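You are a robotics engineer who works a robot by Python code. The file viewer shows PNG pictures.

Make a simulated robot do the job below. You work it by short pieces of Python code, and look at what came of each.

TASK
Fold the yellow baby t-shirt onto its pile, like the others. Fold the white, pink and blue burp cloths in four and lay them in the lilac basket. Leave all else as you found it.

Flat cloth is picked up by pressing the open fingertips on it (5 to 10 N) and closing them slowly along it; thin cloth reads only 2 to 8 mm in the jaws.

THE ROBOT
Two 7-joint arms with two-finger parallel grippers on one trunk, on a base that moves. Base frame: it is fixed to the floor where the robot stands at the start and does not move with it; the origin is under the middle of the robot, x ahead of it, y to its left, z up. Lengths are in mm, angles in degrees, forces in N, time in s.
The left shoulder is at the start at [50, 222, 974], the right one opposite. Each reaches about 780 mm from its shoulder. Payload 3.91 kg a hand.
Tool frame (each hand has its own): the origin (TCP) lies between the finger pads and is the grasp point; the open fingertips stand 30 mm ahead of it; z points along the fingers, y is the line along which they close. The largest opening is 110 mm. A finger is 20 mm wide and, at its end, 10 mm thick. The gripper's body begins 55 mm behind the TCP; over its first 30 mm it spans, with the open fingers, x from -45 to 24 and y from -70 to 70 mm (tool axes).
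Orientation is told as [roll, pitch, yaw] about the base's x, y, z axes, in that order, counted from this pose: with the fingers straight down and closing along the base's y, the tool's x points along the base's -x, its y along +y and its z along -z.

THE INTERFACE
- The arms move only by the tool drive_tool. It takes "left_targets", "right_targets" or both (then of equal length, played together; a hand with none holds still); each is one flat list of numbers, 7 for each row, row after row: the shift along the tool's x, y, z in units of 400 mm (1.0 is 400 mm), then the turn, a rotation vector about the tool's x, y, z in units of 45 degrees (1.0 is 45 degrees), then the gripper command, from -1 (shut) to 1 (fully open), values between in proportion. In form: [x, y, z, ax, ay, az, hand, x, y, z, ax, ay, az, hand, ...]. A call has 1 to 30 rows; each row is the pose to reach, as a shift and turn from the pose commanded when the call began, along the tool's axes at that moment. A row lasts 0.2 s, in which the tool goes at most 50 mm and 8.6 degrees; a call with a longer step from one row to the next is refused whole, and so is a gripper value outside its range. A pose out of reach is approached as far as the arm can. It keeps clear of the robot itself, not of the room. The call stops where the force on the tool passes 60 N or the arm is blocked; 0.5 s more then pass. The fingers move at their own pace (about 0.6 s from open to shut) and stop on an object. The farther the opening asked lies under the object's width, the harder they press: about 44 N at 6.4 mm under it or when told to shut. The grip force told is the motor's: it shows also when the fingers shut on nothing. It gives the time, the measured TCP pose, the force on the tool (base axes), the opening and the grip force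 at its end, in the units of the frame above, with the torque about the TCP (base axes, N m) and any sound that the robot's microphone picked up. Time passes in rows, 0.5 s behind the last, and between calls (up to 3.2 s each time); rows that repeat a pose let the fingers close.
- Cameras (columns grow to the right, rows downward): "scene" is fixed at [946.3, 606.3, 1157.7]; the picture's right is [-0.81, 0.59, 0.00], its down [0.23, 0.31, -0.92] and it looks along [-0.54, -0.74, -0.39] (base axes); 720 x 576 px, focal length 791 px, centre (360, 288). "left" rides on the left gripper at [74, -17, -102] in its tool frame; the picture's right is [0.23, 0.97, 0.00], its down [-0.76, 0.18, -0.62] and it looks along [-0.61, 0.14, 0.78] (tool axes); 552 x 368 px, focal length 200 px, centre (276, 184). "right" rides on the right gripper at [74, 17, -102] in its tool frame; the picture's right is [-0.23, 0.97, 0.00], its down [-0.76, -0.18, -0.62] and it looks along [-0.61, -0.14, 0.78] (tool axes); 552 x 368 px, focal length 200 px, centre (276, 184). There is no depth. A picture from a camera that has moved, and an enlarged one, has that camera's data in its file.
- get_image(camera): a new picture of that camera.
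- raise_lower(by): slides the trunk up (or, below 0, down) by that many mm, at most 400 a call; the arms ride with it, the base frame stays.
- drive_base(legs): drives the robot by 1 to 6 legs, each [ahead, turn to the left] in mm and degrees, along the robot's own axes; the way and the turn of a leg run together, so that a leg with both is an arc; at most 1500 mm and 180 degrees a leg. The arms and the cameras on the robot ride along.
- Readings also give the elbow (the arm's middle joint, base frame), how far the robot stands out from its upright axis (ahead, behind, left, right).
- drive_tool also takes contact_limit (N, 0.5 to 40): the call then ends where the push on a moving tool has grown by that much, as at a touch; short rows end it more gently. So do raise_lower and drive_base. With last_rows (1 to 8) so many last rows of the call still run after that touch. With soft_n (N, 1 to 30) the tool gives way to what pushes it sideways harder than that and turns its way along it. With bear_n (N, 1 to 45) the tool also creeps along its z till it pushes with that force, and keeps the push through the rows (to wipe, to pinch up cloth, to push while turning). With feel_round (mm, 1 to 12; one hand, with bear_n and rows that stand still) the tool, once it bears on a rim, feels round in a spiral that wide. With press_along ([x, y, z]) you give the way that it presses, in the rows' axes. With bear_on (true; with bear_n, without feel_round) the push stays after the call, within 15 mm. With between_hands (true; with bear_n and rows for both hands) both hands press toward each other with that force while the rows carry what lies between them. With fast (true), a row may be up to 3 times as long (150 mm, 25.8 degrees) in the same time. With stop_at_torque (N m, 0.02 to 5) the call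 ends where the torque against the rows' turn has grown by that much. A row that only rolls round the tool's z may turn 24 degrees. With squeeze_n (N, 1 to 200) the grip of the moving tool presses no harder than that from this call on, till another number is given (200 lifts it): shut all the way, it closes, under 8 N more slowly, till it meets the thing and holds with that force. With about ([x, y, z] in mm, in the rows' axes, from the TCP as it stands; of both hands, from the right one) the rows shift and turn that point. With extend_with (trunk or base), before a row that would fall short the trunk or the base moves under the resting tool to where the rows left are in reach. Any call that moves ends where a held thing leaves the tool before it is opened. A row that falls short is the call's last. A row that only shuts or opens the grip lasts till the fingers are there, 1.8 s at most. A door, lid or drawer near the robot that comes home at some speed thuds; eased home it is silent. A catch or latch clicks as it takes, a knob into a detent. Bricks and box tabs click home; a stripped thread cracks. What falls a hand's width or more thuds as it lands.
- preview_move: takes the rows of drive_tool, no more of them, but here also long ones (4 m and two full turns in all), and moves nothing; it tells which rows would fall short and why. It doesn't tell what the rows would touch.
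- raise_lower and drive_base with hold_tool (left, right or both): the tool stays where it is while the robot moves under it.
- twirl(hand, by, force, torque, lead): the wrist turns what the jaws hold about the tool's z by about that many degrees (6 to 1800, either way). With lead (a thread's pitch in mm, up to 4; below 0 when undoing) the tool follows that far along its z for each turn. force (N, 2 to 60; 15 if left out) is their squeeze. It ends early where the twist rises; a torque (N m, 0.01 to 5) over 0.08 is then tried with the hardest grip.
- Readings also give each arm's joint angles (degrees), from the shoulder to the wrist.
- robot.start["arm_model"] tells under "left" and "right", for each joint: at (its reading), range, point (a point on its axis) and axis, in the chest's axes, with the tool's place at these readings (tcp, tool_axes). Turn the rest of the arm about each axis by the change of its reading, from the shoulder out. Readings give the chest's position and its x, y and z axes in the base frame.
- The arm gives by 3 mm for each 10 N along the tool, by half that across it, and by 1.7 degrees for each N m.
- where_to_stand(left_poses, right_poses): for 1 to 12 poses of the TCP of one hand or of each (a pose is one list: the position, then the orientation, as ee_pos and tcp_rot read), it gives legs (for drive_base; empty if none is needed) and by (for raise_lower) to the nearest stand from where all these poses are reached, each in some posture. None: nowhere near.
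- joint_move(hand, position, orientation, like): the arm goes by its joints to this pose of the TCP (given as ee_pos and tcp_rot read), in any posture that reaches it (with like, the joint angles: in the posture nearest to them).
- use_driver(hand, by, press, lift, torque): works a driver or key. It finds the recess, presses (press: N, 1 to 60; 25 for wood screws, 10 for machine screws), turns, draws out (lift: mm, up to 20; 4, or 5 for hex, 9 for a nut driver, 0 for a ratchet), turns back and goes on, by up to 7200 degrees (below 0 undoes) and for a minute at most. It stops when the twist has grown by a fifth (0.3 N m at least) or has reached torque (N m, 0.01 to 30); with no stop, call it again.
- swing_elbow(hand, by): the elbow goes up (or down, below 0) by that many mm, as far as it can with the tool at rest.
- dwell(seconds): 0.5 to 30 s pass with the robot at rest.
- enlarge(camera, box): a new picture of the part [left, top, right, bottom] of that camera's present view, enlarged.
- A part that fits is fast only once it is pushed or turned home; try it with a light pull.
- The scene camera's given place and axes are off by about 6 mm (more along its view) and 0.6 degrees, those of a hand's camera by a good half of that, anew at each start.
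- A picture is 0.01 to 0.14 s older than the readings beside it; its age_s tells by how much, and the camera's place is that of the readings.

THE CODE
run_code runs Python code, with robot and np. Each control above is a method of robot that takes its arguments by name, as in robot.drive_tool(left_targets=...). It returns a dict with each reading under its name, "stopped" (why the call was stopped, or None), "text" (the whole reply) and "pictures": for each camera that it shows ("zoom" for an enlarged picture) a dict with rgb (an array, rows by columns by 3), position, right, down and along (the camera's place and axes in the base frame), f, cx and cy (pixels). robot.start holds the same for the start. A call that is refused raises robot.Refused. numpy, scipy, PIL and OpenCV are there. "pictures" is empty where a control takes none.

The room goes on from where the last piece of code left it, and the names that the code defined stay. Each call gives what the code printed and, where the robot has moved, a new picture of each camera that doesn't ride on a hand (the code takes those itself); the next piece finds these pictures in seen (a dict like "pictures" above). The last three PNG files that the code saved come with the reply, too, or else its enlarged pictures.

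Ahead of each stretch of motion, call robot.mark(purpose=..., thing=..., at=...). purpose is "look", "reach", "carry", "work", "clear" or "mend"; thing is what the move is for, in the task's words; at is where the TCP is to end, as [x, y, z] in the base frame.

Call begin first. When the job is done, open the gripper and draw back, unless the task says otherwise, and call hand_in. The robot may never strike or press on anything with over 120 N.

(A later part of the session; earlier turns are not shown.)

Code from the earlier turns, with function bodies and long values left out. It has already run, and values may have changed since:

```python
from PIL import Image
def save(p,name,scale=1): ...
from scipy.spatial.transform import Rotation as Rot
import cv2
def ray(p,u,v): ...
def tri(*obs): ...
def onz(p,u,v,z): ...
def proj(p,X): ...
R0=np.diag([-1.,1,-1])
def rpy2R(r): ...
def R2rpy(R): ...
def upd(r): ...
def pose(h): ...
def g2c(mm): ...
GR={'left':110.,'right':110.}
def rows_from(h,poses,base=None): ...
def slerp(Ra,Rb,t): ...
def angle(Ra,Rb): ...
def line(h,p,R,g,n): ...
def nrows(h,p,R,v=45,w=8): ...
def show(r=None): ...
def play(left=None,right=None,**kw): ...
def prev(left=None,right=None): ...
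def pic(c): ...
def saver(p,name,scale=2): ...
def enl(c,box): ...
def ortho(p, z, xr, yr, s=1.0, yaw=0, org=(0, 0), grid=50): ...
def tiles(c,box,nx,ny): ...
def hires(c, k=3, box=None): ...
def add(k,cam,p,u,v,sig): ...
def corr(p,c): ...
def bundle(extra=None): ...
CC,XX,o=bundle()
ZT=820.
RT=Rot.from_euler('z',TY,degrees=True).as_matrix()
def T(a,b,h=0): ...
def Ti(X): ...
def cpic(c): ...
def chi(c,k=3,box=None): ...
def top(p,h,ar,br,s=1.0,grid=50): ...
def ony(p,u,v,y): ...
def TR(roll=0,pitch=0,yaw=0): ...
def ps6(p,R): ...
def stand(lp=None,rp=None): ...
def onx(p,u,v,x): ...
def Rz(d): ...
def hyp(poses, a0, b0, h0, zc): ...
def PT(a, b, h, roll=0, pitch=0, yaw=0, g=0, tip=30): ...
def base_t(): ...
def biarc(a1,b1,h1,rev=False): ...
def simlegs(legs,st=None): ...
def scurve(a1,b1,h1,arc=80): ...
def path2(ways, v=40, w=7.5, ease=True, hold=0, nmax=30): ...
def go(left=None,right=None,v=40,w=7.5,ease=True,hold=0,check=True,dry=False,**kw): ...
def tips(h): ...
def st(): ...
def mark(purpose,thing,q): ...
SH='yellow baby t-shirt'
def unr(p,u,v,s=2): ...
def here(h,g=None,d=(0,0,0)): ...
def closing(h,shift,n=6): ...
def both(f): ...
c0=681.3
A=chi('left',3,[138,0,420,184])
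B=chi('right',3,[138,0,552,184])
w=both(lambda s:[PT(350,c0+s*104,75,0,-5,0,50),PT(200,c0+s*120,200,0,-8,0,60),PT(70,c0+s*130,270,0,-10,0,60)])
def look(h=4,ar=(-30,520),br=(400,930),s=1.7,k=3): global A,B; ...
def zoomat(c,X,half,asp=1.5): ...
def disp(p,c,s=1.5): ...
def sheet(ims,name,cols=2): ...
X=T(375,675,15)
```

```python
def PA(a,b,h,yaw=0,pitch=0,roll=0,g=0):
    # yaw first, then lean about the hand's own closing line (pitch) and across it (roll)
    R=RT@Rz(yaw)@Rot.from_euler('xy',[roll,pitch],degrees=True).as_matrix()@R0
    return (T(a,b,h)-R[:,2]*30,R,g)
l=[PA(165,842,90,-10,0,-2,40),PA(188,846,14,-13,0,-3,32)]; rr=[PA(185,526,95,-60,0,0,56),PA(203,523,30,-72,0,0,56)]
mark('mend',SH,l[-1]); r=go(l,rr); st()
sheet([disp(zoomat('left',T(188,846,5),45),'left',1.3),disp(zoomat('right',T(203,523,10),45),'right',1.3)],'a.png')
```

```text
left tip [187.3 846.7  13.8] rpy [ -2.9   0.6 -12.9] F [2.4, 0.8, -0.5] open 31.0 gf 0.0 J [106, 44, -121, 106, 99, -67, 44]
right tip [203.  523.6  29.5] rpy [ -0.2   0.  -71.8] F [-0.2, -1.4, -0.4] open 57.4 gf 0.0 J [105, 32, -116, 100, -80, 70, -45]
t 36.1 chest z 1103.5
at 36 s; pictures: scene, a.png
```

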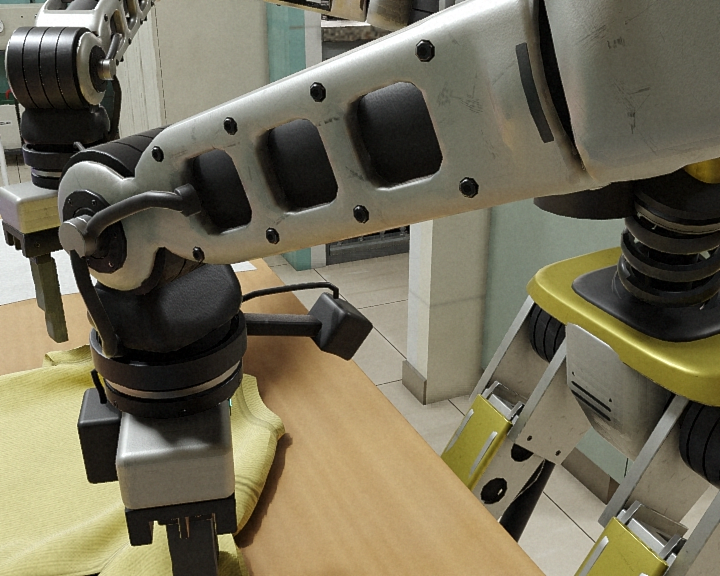

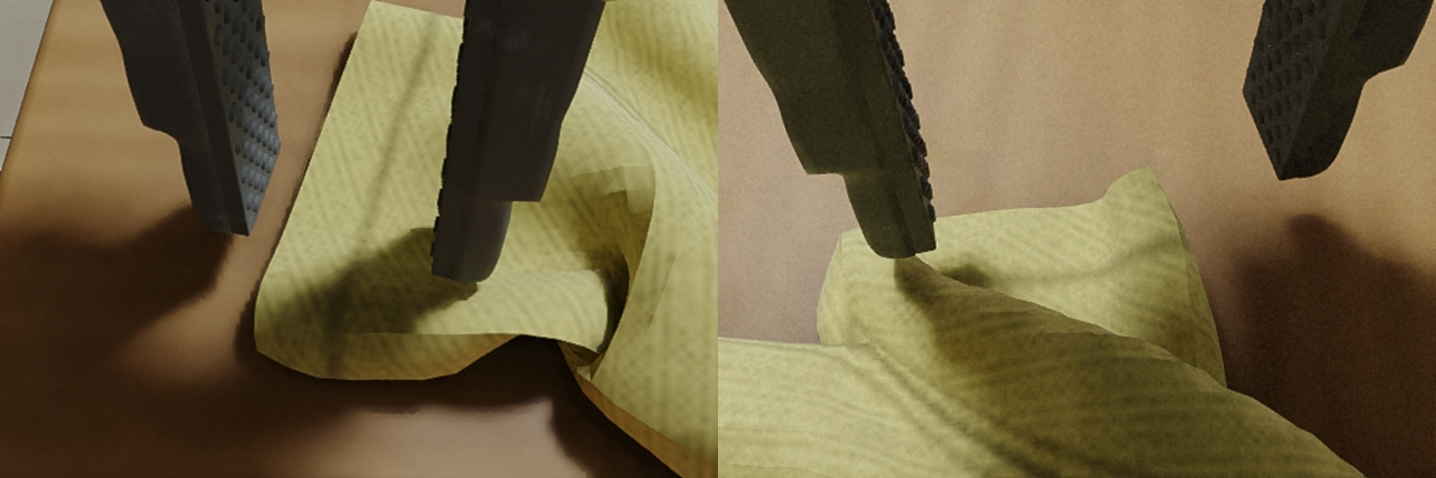

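```python
def fing(im,q,h,ar,br,s,col=(255,0,255)):
    p,R,g=q
    for sg in(1,-1):
        pts_=[Ti(p+R@np.array([x,sg*y,30])) for x,y in[(-10,g/2),(10,g/2),(10,g/2+10),(-10,g/2+10)]]
        cv2.polylines(im,[np.array([[(br[1]-t[1])*s,(ar[1]-t[0])*s] for t in pts_]).round().astype(np.int32)],True,col,1)
    return im
Z=zoomat('right',T(203,523,10),60)
q=PA(196,519,3,-72,0,0,42); ar,br=(150,280),(470,590)
Image.fromarray(fing(top(Z,5,ar,br,6,10),q,5,ar,br,6)).save('a.png')
```

```text
at 36 s; pictures: a.png
```

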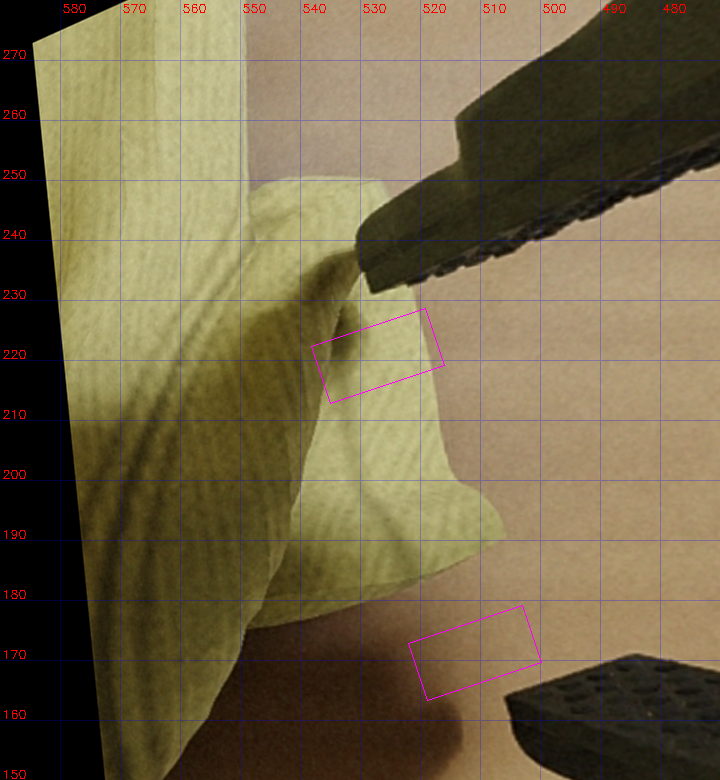

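```python
def press(h,n=3,bear=7,d=-3):
    return play(**{h:[here(h,d=(0,0,d))]*n},bear_n=bear)
l=[PA(186,845,7,-13,0,-3,31)]; rr=[PA(198,521,7,-72,0,0,42)]
mark('mend',SH,l[-1]); go(l,rr,v=12,check=False)
press('left'); press('right'); st()
r=play(closing('left',(0,0,0),5),closing('right',(0,0,0),5),bear_n=7); st()
sheet([disp(zoomat('left',T(188,846,5),45),'left',1.3),disp(zoomat('right',T(198,521,10),45),'right',1.3)],'a.png')
```

```text
left tip [185.9 844.7   1.2] rpy [ -2.9  -0.3 -13.2] F [-0.5, 1.7, 7.9] open 31.0 gf 0.0 J [105, 44, -121, 106, 97, -65, 44]
right tip [198.  521.5   2.6] rpy [  0.2   0.4 -71.7] F [0.0, -0.1, 4.0] open 42.5 gf 0.1 J [102, 33, -118, 101, -83, 67, -44]
t 39.1 chest z 1103.6
left tip [185.9 843.7   1.7] rpy [ -2.9  -0.2 -13.4] F [-1.5, 2.3, 7.9] open 5.9 gf 6.2 J [104, 44, -121, 106, 97, -65, 44]
right tip [198.7 521.7   2.2] rpy [  0.6   0.  -71.8] F [2.3, -0.8, 6.8] open 3.1 gf 44.0 J [102, 32, -118, 101, -84, 67, -44]
t 50.7 chest z 1103.5
at 51 s; pictures: scene, a.png
```

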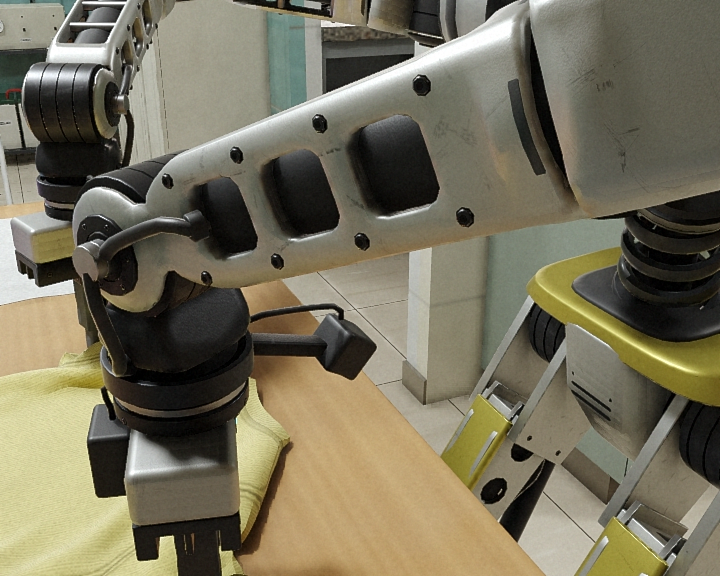

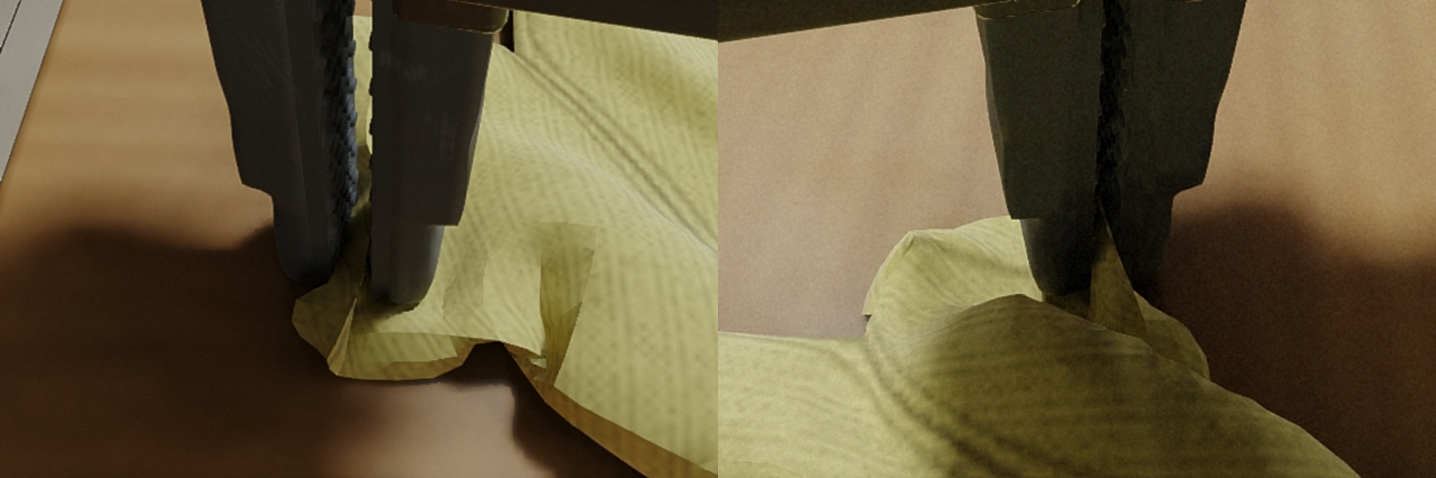

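```python
print(r['text']); print(GR)
```

```text
t: 50.7
left_ee_pos: [819.9, 296.1, 851.7]
left_tcp_rot: [-2.9, -0.2, -25.7]
left_contact_force: [-1.5, 2.3, 7.9]
left_mean force: [-0.33, 1.14, 7.04]
left_ft_torque: [-0.23, 0.03, 0.01]
left_opening: 5.9
left_gripper_force: 6.2
left_joint angles: [104.2, 43.7, -120.6, 105.8, 96.9, -65.4, 44.4]
left_elbow: [718.0, 550.0, 1150.0]
right_ee_pos: [763.0, -22.6, 852.2]
right_tcp_rot: [0.6, 0.0, -84.1]
right_contact_force: [2.3, -0.8, 6.8]
right_mean force: [0.98, -1.69, 6.8]
right_ft_torque: [0.35, -0.01, -0.04]
right_opening: 3.1
right_gripper_force: 44.0
right_joint angles: [102.3, 32.5, -117.8, 100.9, -83.7, 67.2, -43.6]
right_elbow: [582.0, -221.0, 1150.0]
left joints allow a turn about the tool's z of: [210.0, -130.0]
right joints allow a turn about the tool's z of: [220.0, -120.0]
trunk travel left (down, up): [-346.0, 137.0]
robot x, y, heading: [362.0, 202.0, -12.4]
stands out: [500.0, 290.0, 490.0, 440.0]
chest position: [361.4, 203.9, 1103.5]
chest axes: [[0.9763, -0.2162, 0.001], [0.2162, 0.9763, 0.0], [-0.001, 0.0002, 1.0]]
{'left': np.float64(0.0), 'right': np.float64(0.0)}
at 51 s; pictures: none, as the robot has not moved
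```

```python
l=[PA(182,849,12,-15,0,0,0)]; rr=[PA(193,517,12,-70,0,0,0)]
mark('mend',SH,PA(120,888,10,-32)); go(l,rr,v=6,hold=1,check=False); st()
sheet([disp(zoomat('left',T(182,849,10),45),'left',1.3),disp(zoomat('right',T(193,517,10),45),'right',1.3)],'a.png')
```

```text
left tip [181.8 849.9   8.8] rpy [ -0.3  -0.3 -14.7] F [-0.5, -0.3, -1.8] open 3.4 gf 43.8 J [106, 44, -121, 108, 95, -67, 45]
right tip [193.  517.    9.5] rpy [ -0.3   0.3 -70.3] F [0.4, -1.1, -0.4] open 3.1 gf 44.0 J [103, 34, -117, 102, -82, 68, -46]
t 51.6 chest z 1103.5
at 52 s; pictures: scene, a.png
```

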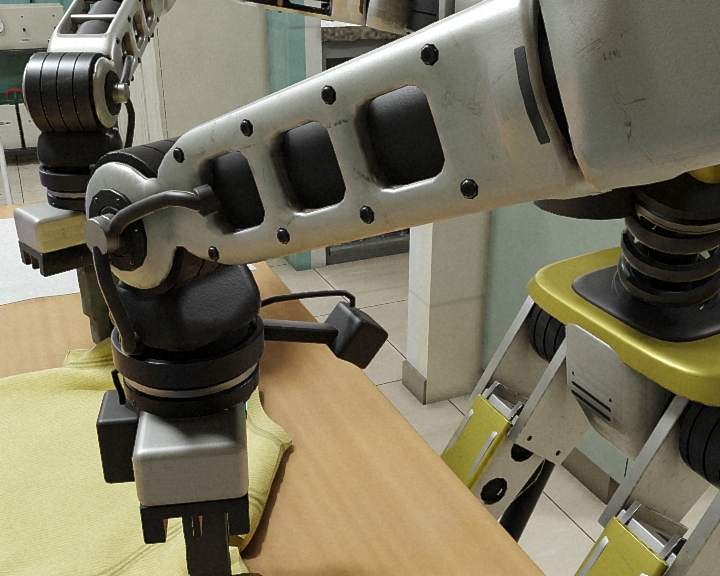

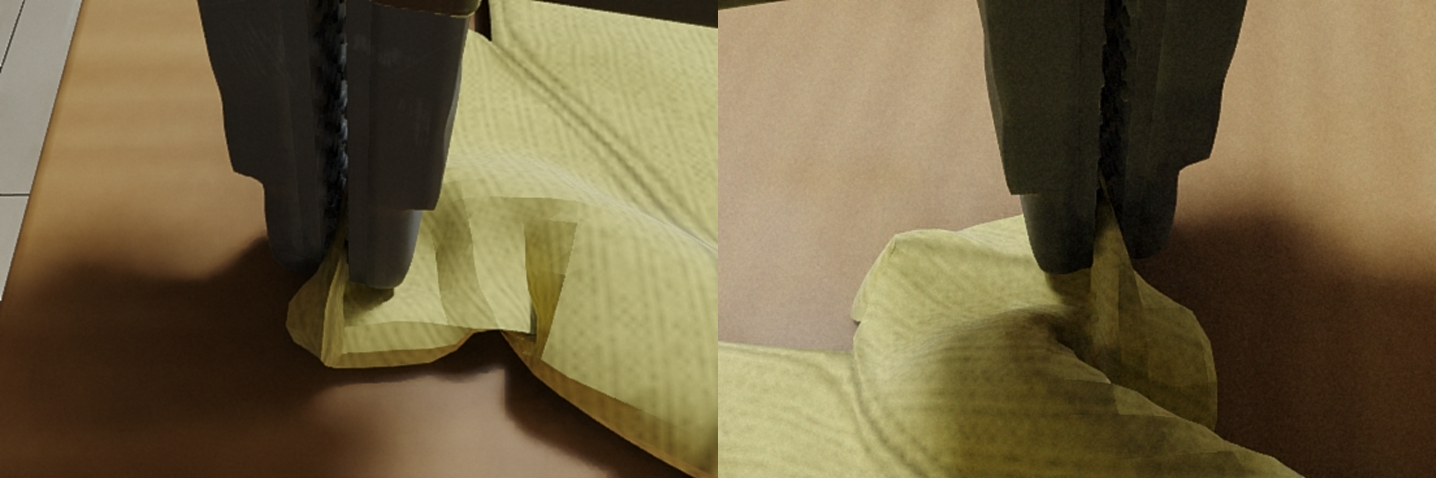

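```python
l=[PA(165,866,22,-22,0,0,0),PA(118,870,14,-28,0,0,0)]; rr=[PA(175,500,22,-64,0,0,0),PA(128,494,14,-60,0,0,0)]
go(l,rr,v=12,hold=2); st()
saver(cpic('left'),'a.png',2); saver(cpic('right'),'b.png',2)
```

```text
left tip [117.7 869.6  14.2] rpy [  0.1   0.6 -28. ] F [1.5, 0.3, -0.5] open 3.1 gf 44.0 J [110, 53, -124, 123, 91, -69, 39]
right tip [127.4 494.1  14.2] rpy [ -0.3   0.1 -60. ] F [2.4, -0.8, 0.7] open 3.1 gf 43.6 J [106, 43, -119, 120, -88, 69, -47]
t 53.9 chest z 1103.7
at 54 s; pictures: scene, a.png, b.png
```

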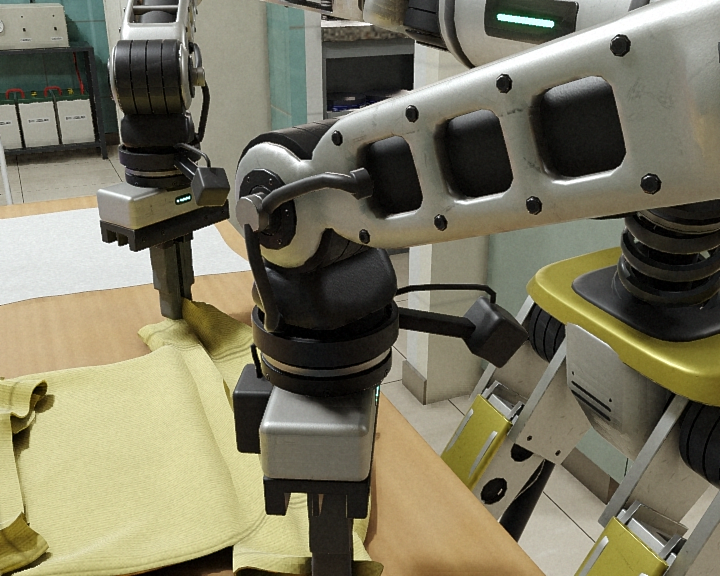

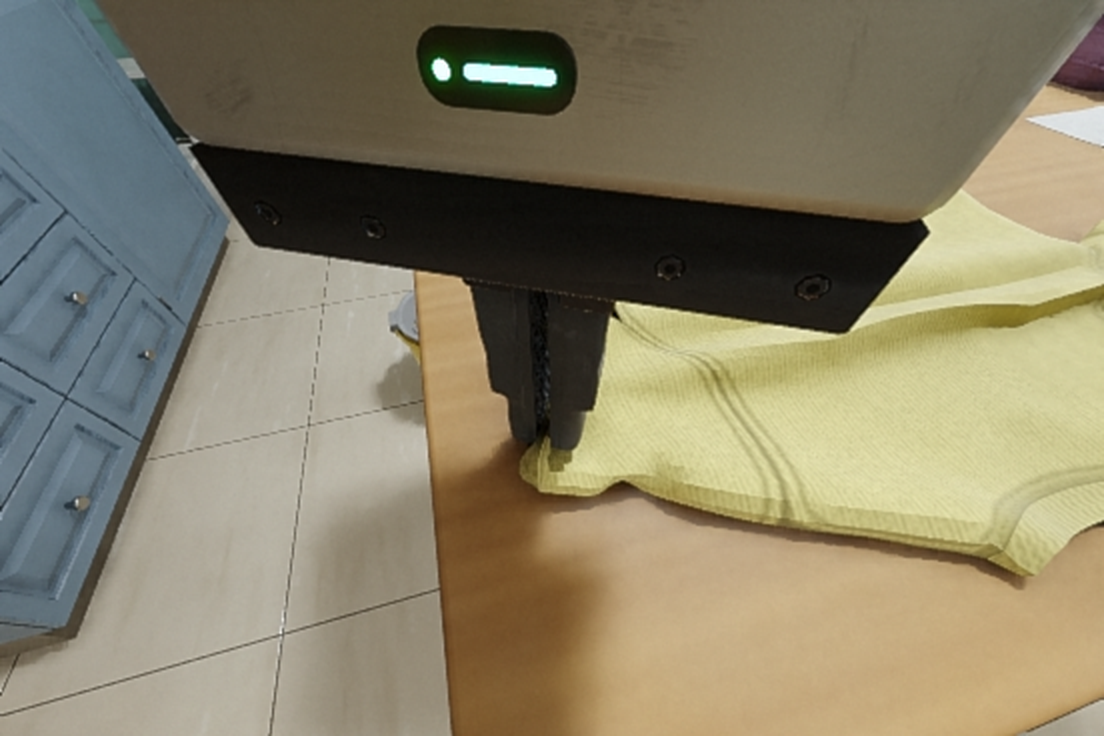

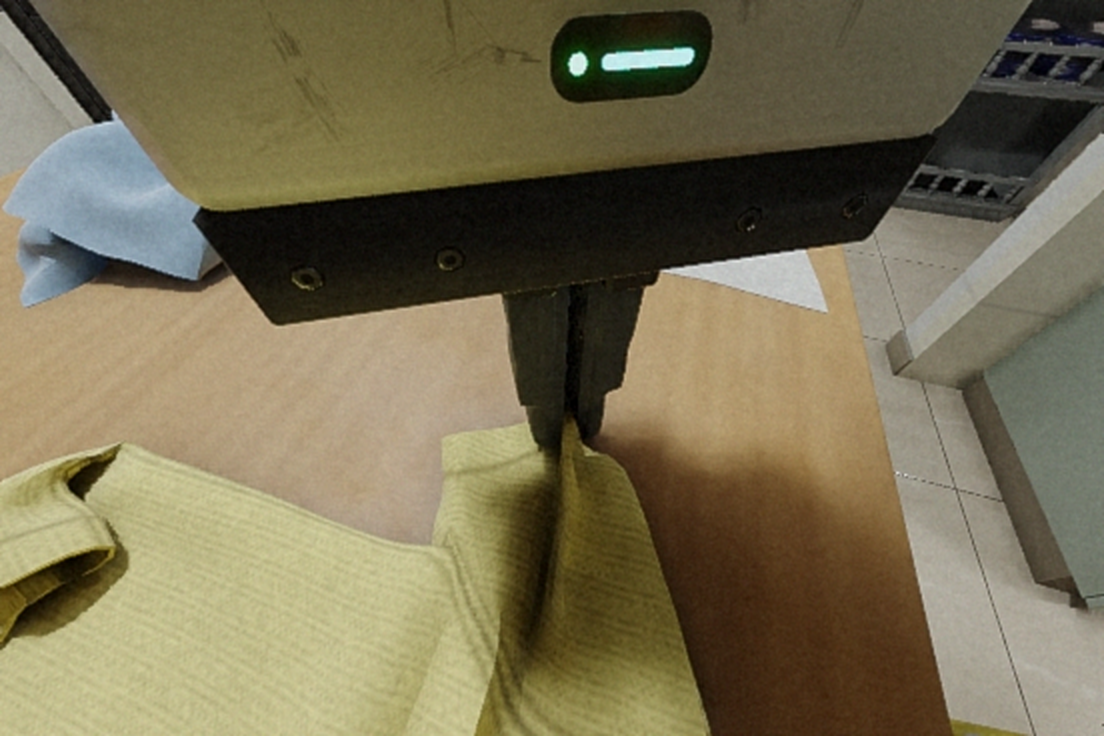

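```python
A=cpic('left'); B=cpic('right'); C=cpic('scene')
print('collarL',Ti(onz(A,*unr(A,1030,575),ZT+4)),'foldR',Ti(onz(B,*unr(B,122,444),ZT+8)),'armpitR',Ti(onz(B,*unr(B,437,545),ZT+4)),'armpitL',Ti(onz(C,233,546,ZT+4)))
Image.fromarray(top(chi('scene',2),5,(-30,420),(400,930),1.7)).save('a.png')
```

```text
collarL [ 27.3 726.9   4. ] foldR [283.  548.7   8. ] armpitR [153.2 544.7   4. ] armpitL [164.9 809.4   4. ]
at 54 s; pictures: a.png
```

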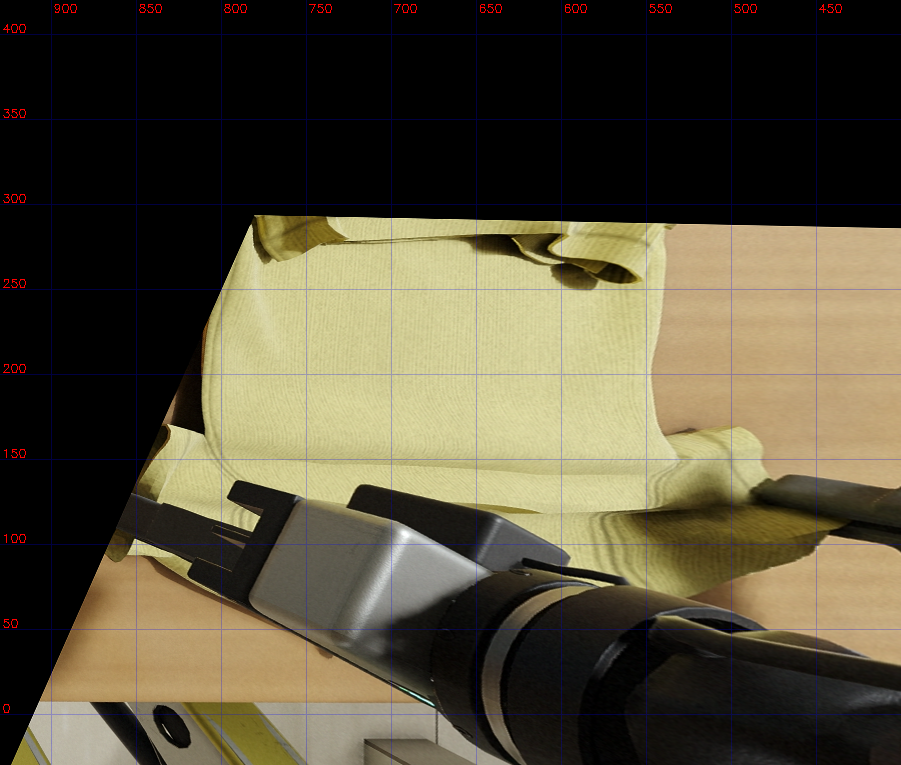

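```python
l=[PA(95,873,12,-30,0,0,0),PA(83,873,4,-31,0,0,0)]; rr=[PA(105,492,12,-59,0,0,0),PA(94,492,4,-58,0,0,0)]
mark('mend',SH,l[-1]); go(l,rr,v=10)
mark('clear',SH,PA(90,830,150))
l=[PA(83,873,5,-31,0,0,30)]; rr=[PA(96,493,5,-58,0,0,36)]
go(l,rr,v=2,ease=False,hold=1,check=False)
l=[PA(83,873,50,-28,0,0,34),PA(100,815,190,0,0,0,50)]; rr=[PA(96,493,50,-50,0,0,40),PA(70,590,190,0,0,0,60)]
go(l,rr); st(); look(ar=(-40,420))
```

```text
left tip [100.  814.6 190. ] rpy [0.  0.1 0.1] F [0.2, 1.4, -0.7] open 50.2 gf 0.0 J [128, 46, -107, 121, 118, -87, 70]
right tip [ 70.6 590.8 189.5] rpy [-0.4  0.1  0.2] F [0.8, -1.3, 0.1] open 61.1 gf 0.1 J [122, 29, -97, 119, -61, 85, -94]
t 58.8 chest z 1103.8
at 59 s; pictures: scene, a.png, b.png
```

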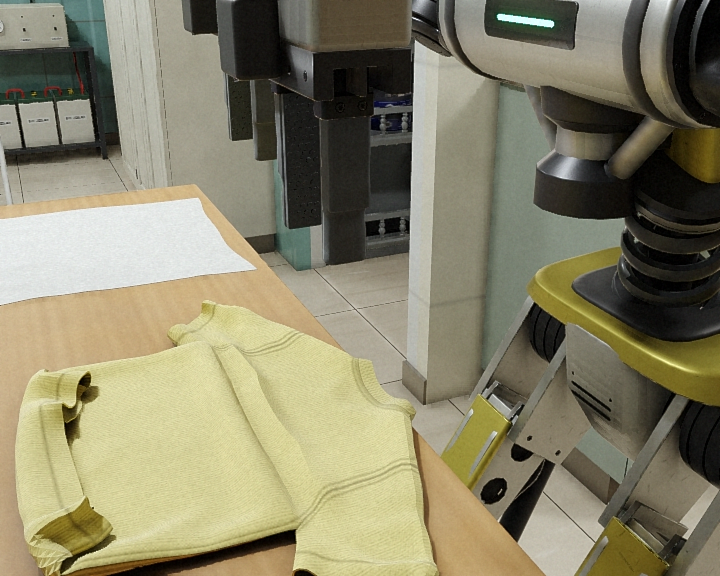

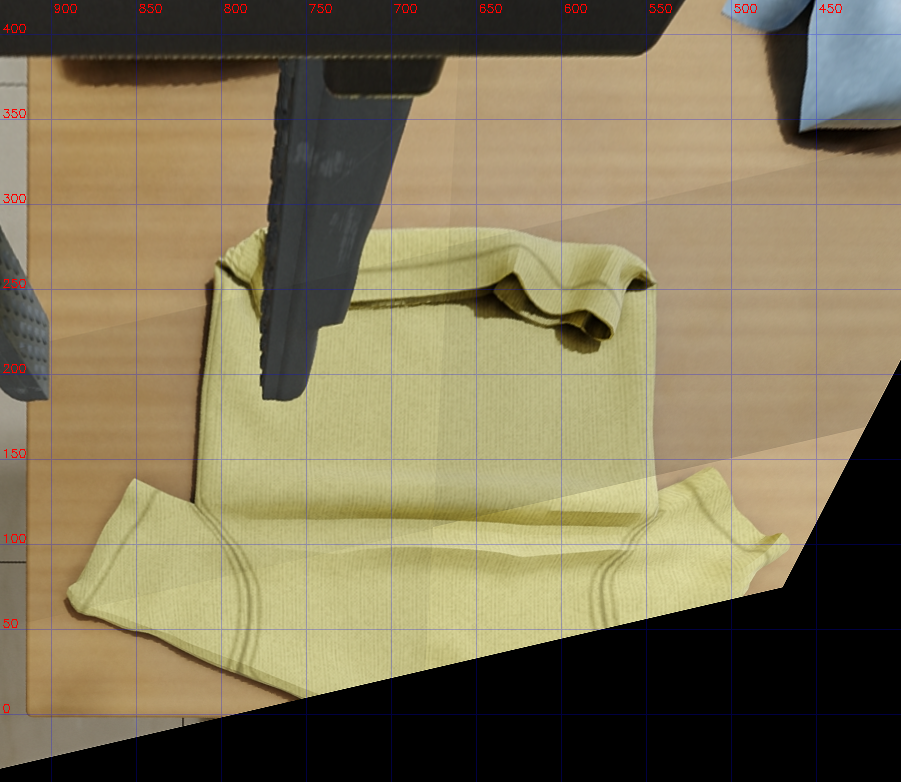

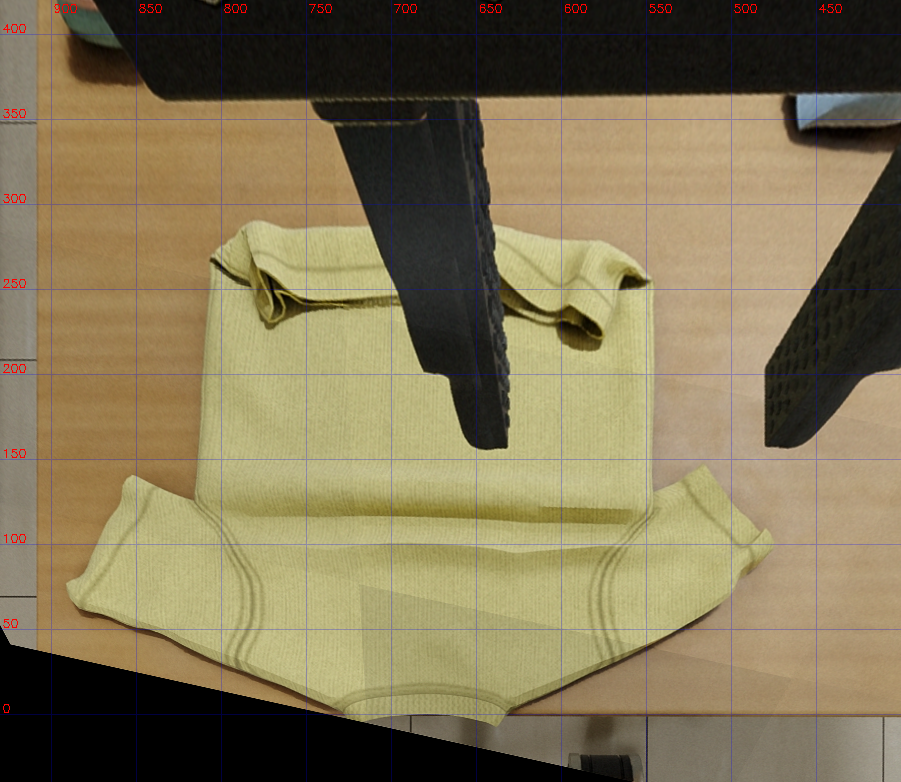

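```python
l=[PA(195,760,90,0,0,0,60),PA(205,742,10,0,4,0,60)]; rr=[PA(40,660,70,0,0,0,95),PA(32,682,7,0,0,0,100)]
mark('mend',SH,rr[-1]); go(l,rr,v=30); press('right',bear=10); st()
l=[PA(212,742,3.6,0,4,0,60),PA(260,748,3.6,0,0,0,60),PA(310,758,3.6,0,-2,0,60),PA(348,765,3.6,0,-5,0,60)]
mark('mend',SH,l[-1]); go(l,v=10); st()
saver(cpic('left'),'a.png',2); saver(cpic('right'),'b.png',2)
```

```text
left tip [205.1 741.9  10.7] rpy [0.  3.5 0.1] F [-0.4, -0.2, 0.4] open 59.2 gf 0.0 J [102, 23, -116, 92, 104, -70, 64]
right tip [ 32.3 683.4   2.2] rpy [0. 0. 0.] F [0.0, -1.0, 12.7] open 98.3 gf 1.8 J [104, 4, -114, 117, -87, 63, -71]
t 62.5 chest z 1103.6
left tip [348.  764.8   3.3] rpy [-0.3 -4.4 -0.3] F [-0.9, -0.3, 1.1] open 59.2 gf 0.2 J [94, 13, -113, 55, 103, -71, 40]
right tip [ 32.3 683.4   2.2] rpy [ 0.1 -0.1 -0.1] F [0.6, -0.6, 11.8] open 98.3 gf 1.3 J [104, 4, -114, 117, -87, 63, -71]
t 66.4 chest z 1104.3
at 66 s; pictures: scene, a.png, b.png
```

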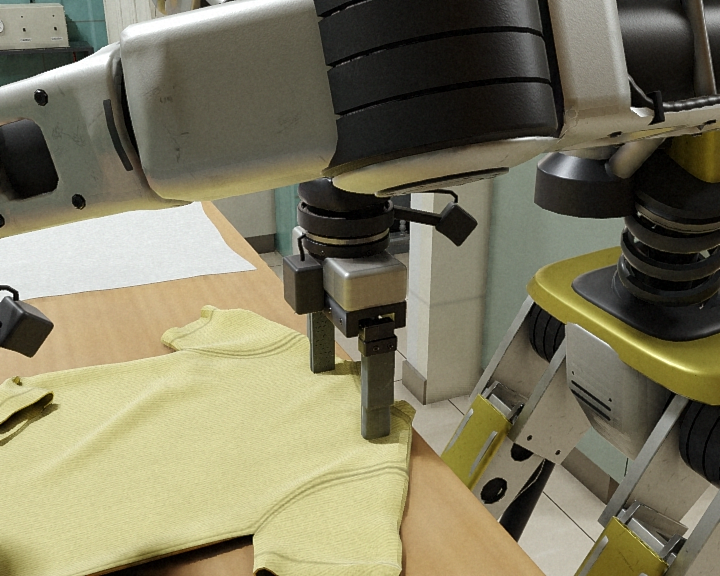

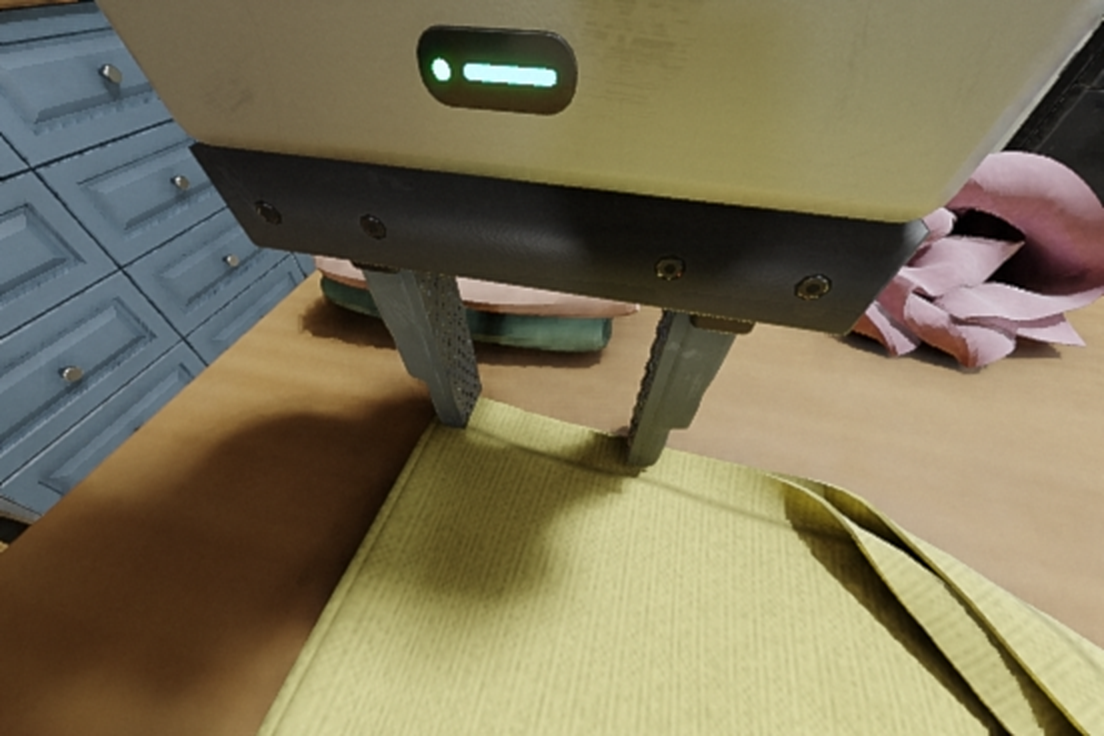

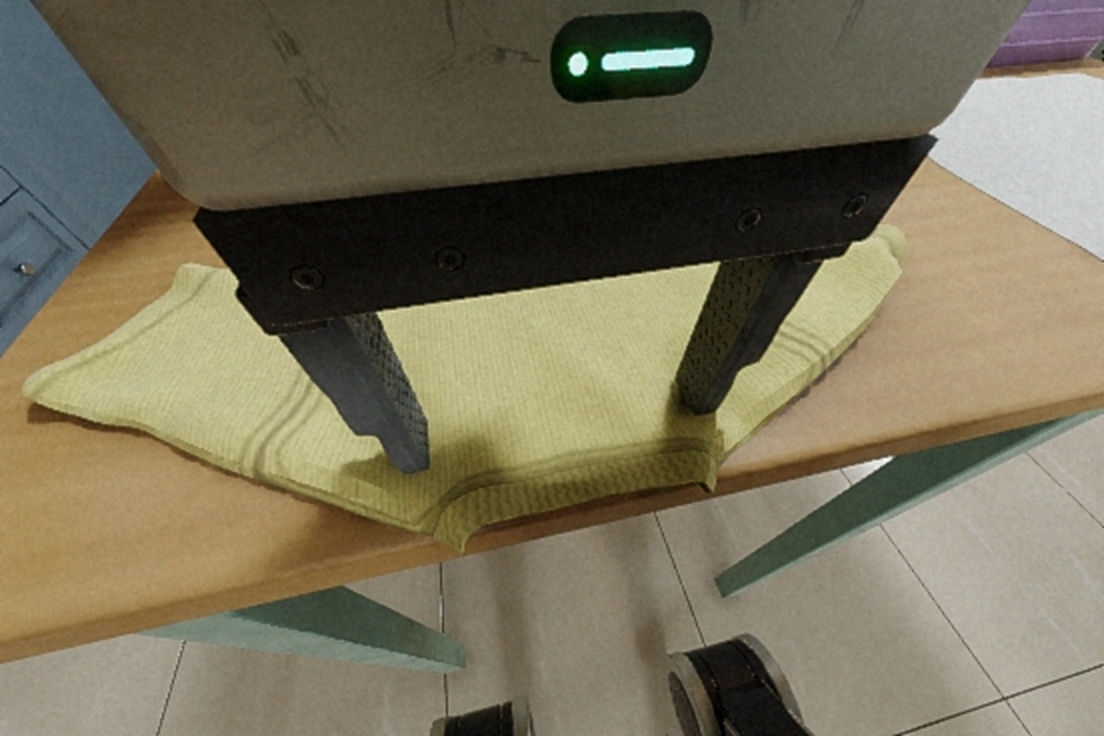

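```python
l=[PA(335,752,30,0,-5,0,60),PA(250,690,45,-15,-3,0,55),PA(225,650,22,-20,0,0,55)]
mark('mend',SH,l[-1]); go(l,v=25); st()
A=chi('left',2); Image.fromarray(top(A,6,(150,420),(480,830),2.5)).save('a.png')
```

```text
left tip [225.1 649.1  20.6] rpy [  0.1  -0.2 -19.8] F [1.3, 0.5, -0.7] open 56.1 gf 0.0 J [100, 7, -112, 79, 104, -72, 48]
right tip [ 32.3 683.7   2.2] rpy [ 0.  -0.2 -0.1] F [1.3, -0.4, 12.8] open 98.3 gf 1.4 J [104, 4, -114, 117, -87, 63, -70]
t 69.4 chest z 1103.5
at 70 s; pictures: scene, a.png
```

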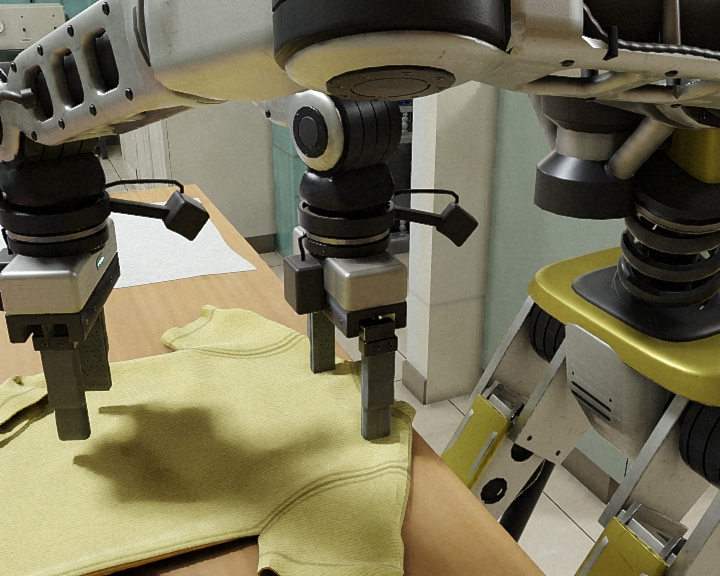

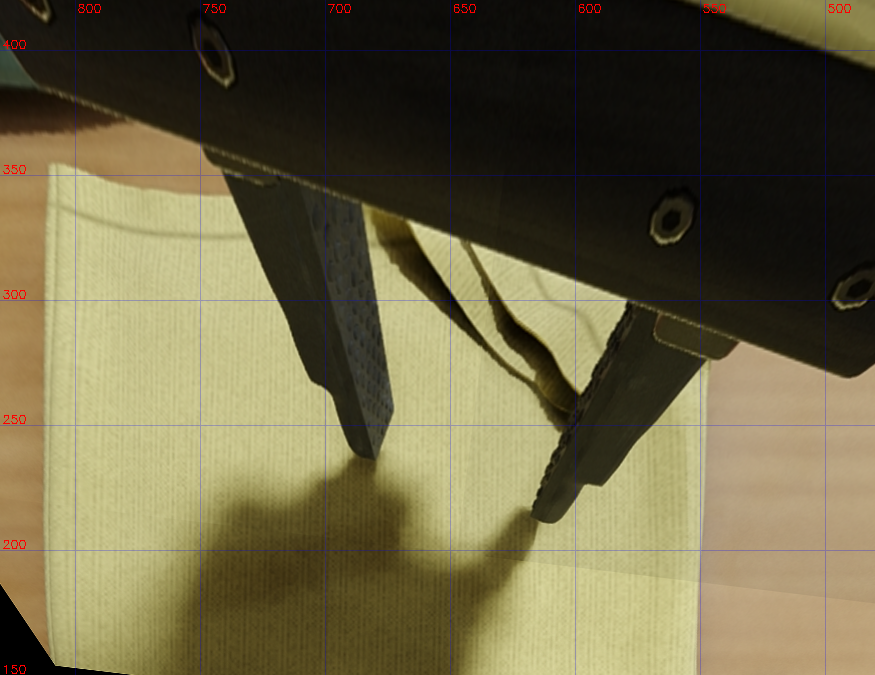

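```python
l=[PA(222,634,6,-20,0,0,55),PA(232,626,3.5,-20,0,0,55),PA(290,604,3.6,-20,-5,0,55),PA(340,588,4.6,-20,-16,0,55)]
mark('mend',SH,l[-1]); go(l,v=10); st()
saver(cpic('left'),'a.png',2)
```

```text
left tip [339.6 588.    5. ] rpy [  0.4 -15.8 -20.3] F [-0.2, 1.1, -0.7] open 53.3 gf 0.1 J [92, -8, -113, 48, 98, -62, 37]
right tip [ 32.8 683.5   2.2] rpy [ 0.  -0.3 -0.3] F [1.2, -0.1, 13.8] open 98.0 gf 0.9 J [105, 4, -114, 117, -87, 64, -70]
t 73.9 chest z 1101.6
at 74 s; pictures: scene, a.png
```

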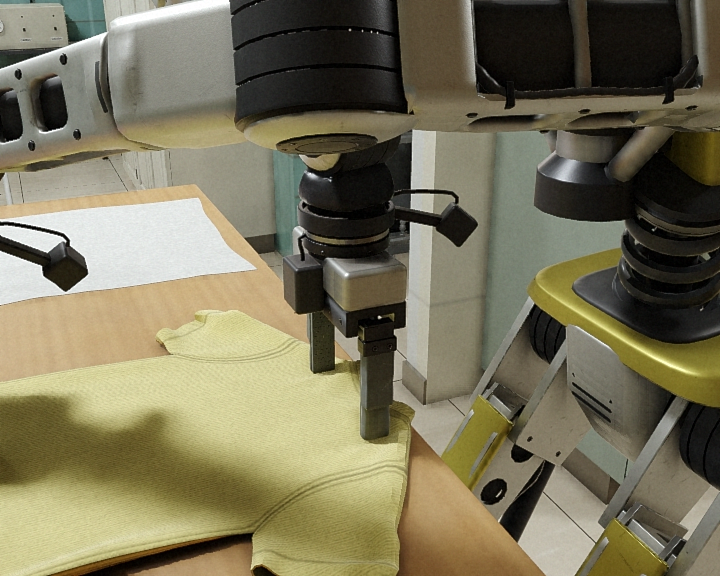

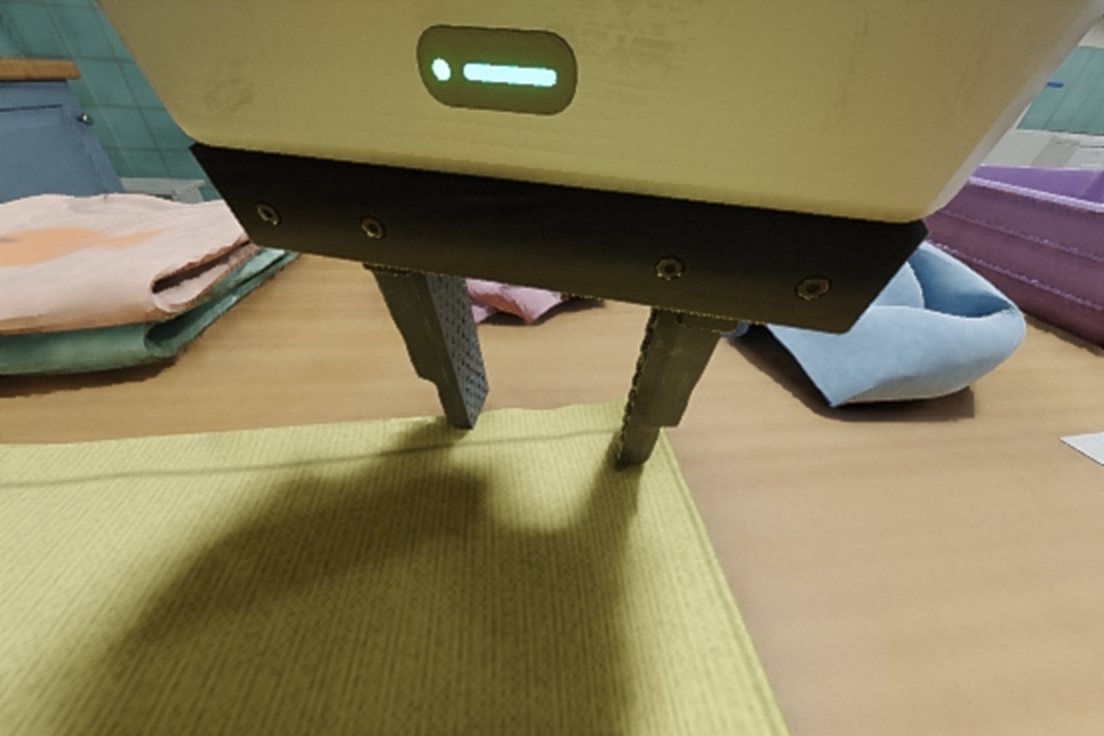

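```python
l=[PA(335,590,35,-20,-16,0,50),PA(200,720,170,0,-5,0,34),PA(110,790,210,0,-3,0,32)]; rr=[PA(32,682,40,0,0,0,96),PA(30,600,170,0,0,0,50),PA(25,560,210,0,-3,0,32)]
mark('clear',SH,l[-1]); go(l,rr)
mark('reach',SH,PA(195,790,210))
r=upd(robot.drive_base(legs=[[85,0]])); show(r); print(base_t()); st(); look(ar=(-40,420))
```

```text
STOPPED: stopped in leg 1: the robot was blocked (the scanner: something stands in the base's way); the commanded pose is now the measured one
left [770.7, 251.3, 1057.8] [-0.1, -3.1, -12.1] F [0.1, -1.1, -1.2] open 33.2 gf 0.1 J [129.0, 41.3, -104.3, 118.3, 118.1, -86.8, 73.1] elb [719.0, 539.0, 1248.0]
right [639.2, 42.4, 1055.1] [0.2, -2.5, -12.0] F [0.9, -2.0, 0.6] open 31.9 gf 0.1 J [126.0, 37.5, -91.8, 130.9, -57.7, 86.7, -88.3] elb [563.0, -237.0, 1249.0]
t 80.0 base [403.9, 196.2, -12.1] chest [400.5, 195.3, 1103.7] out [390.0, 290.0, 470.0, 440.0]
(np.float64(-199.0), np.float64(658.9), 0.20000000000000107)
left tip [149.2 790.9 207.8] rpy [-0.1 -3.1  0.2] F [0.1, -1.1, -1.2] open 33.2 gf 0.1 J [129, 41, -104, 118, 118, -87, 73]
right tip [ 64.9 558.9 205.1] rpy [ 0.2 -2.5  0.3] F [0.9, -2.0, 0.6] open 31.9 gf 0.1 J [126, 38, -92, 131, -58, 87, -88]
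t 80.0 chest z 1103.7
at 80 s; pictures: scene, a.png, b.png
```

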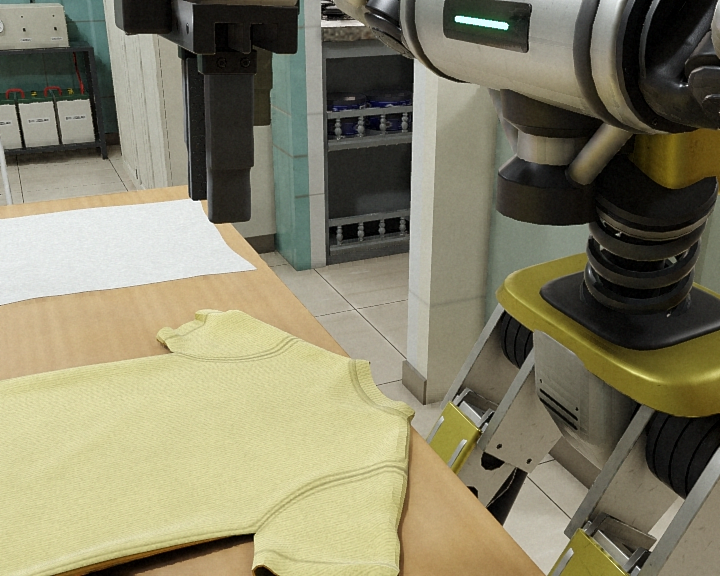

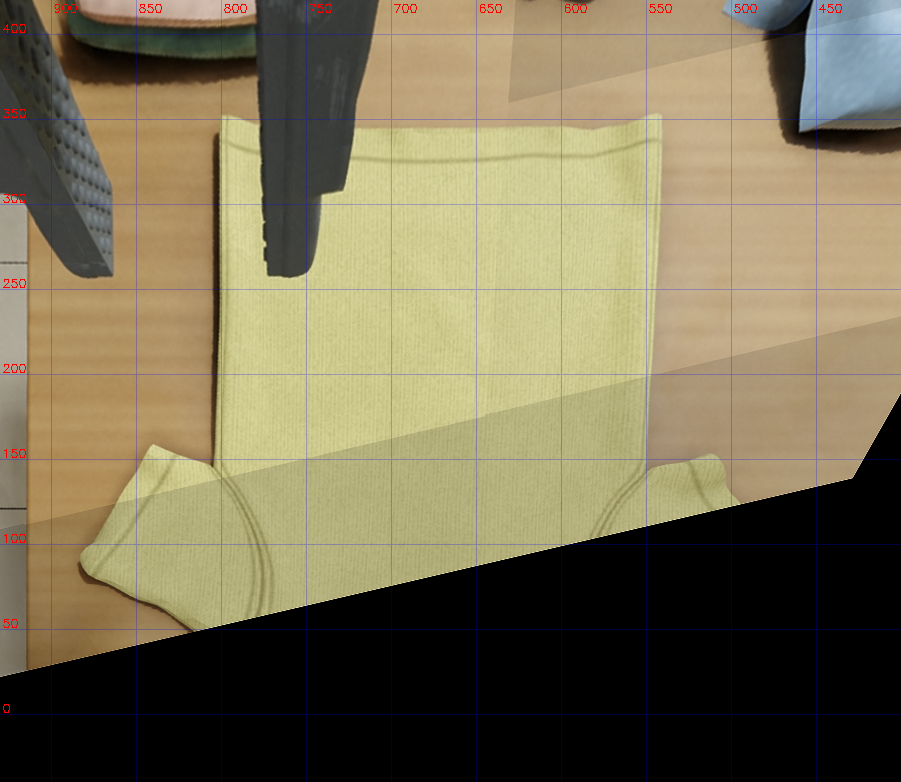

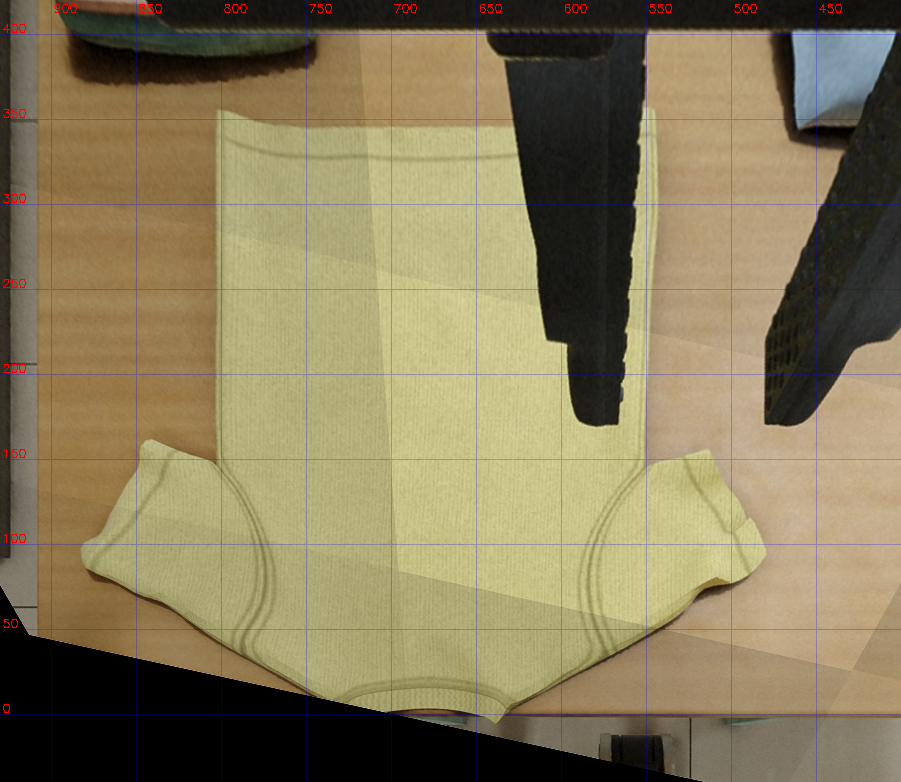

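```python
l=[PA(125,600,110,18,0,2,28),PA(128,510,14,28,0,3,27)]; rr=[PA(270,545,130,0,0,2,28),PA(325,551,14,0,0,3,27)]
fl=[PA(122,519,3,28,0,3),PA(122,545,55,20,0,0),PA(122,606,85,0,0,-12),PA(122,660,55,-18,0,-24),PA(122,680,16,-28,0,-30)]
fr=[PA(325,564,3,0,0,3),PA(325,574,26,0,0,0),PA(325,603,38,0,0,-12),PA(325,626,28,0,0,-24),PA(325,635,16,0,0,-30)]
go(l,rr,dry=True); go(l+fl,rr+fr,dry=True)
```

```text
PREVIEW (11 rows): every row is in reach
PREVIEW (22 rows): every row is in reach
at 80 s; pictures: scene
```

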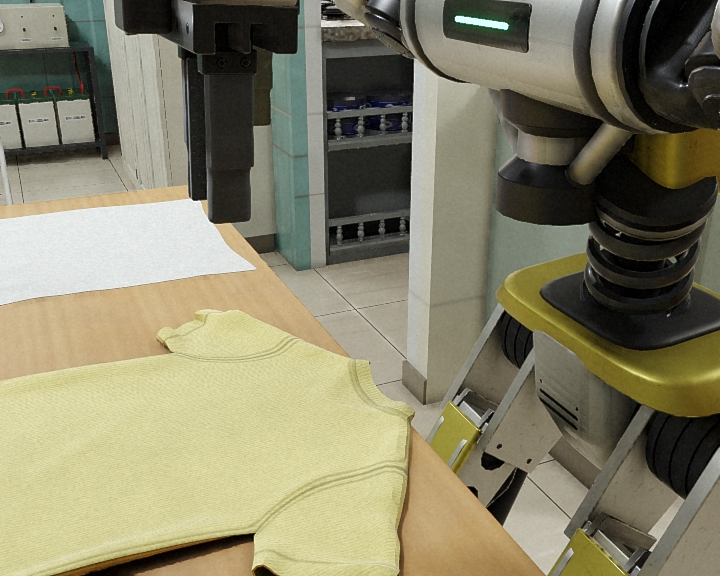

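```python
l=[PA(135,735,175,5,-2,0,30),PA(124,585,85,22,0,2,28),PA(128,510,20,28,0,3,27)]; rr=[PA(220,535,160,0,-1,0,30),PA(315,548,75,0,0,2,28),PA(325,551,14,0,0,3,27)]
mark('reach',SH,rr[-1]); go(l,rr); st()
def chk(ql=None,qr=None,h=4,half=55,s=6):
    ims=[]
    for c,q in(('left',ql),('right',qr)):
        if q is None: continue
        t=Ti(q[0]+30*q[1][:,2]); Z=zoomat(c,T(t[0],t[1],h),half*1.1)
        ar,br=(t[0]-half,t[0]+half),(t[1]-half,t[1]+half)
        ims.append(fing(top(Z,h,ar,br,s,10),q,h,ar,br,s))
    sheet(ims,'a.png')
chk(PA(128,510,3,28,0,3,27),PA(325,551,3,0,0,3,27))
```

```text
left tip [128.  509.6  19.7] rpy [ 3.  0. 28.] F [0.5, -0.8, 0.0] open 27.3 gf 0.0 J [106, -19, -114, 79, 113, -68, 118]
right tip [324.8 551.3  13.7] rpy [ 2.8 -0.1 -0.1] F [0.7, -0.2, 1.2] open 26.0 gf 0.0 J [94, 23, -106, 74, -80, 74, -130]
t 83.2 chest z 1103.3
at 83 s; pictures: scene, a.png
```

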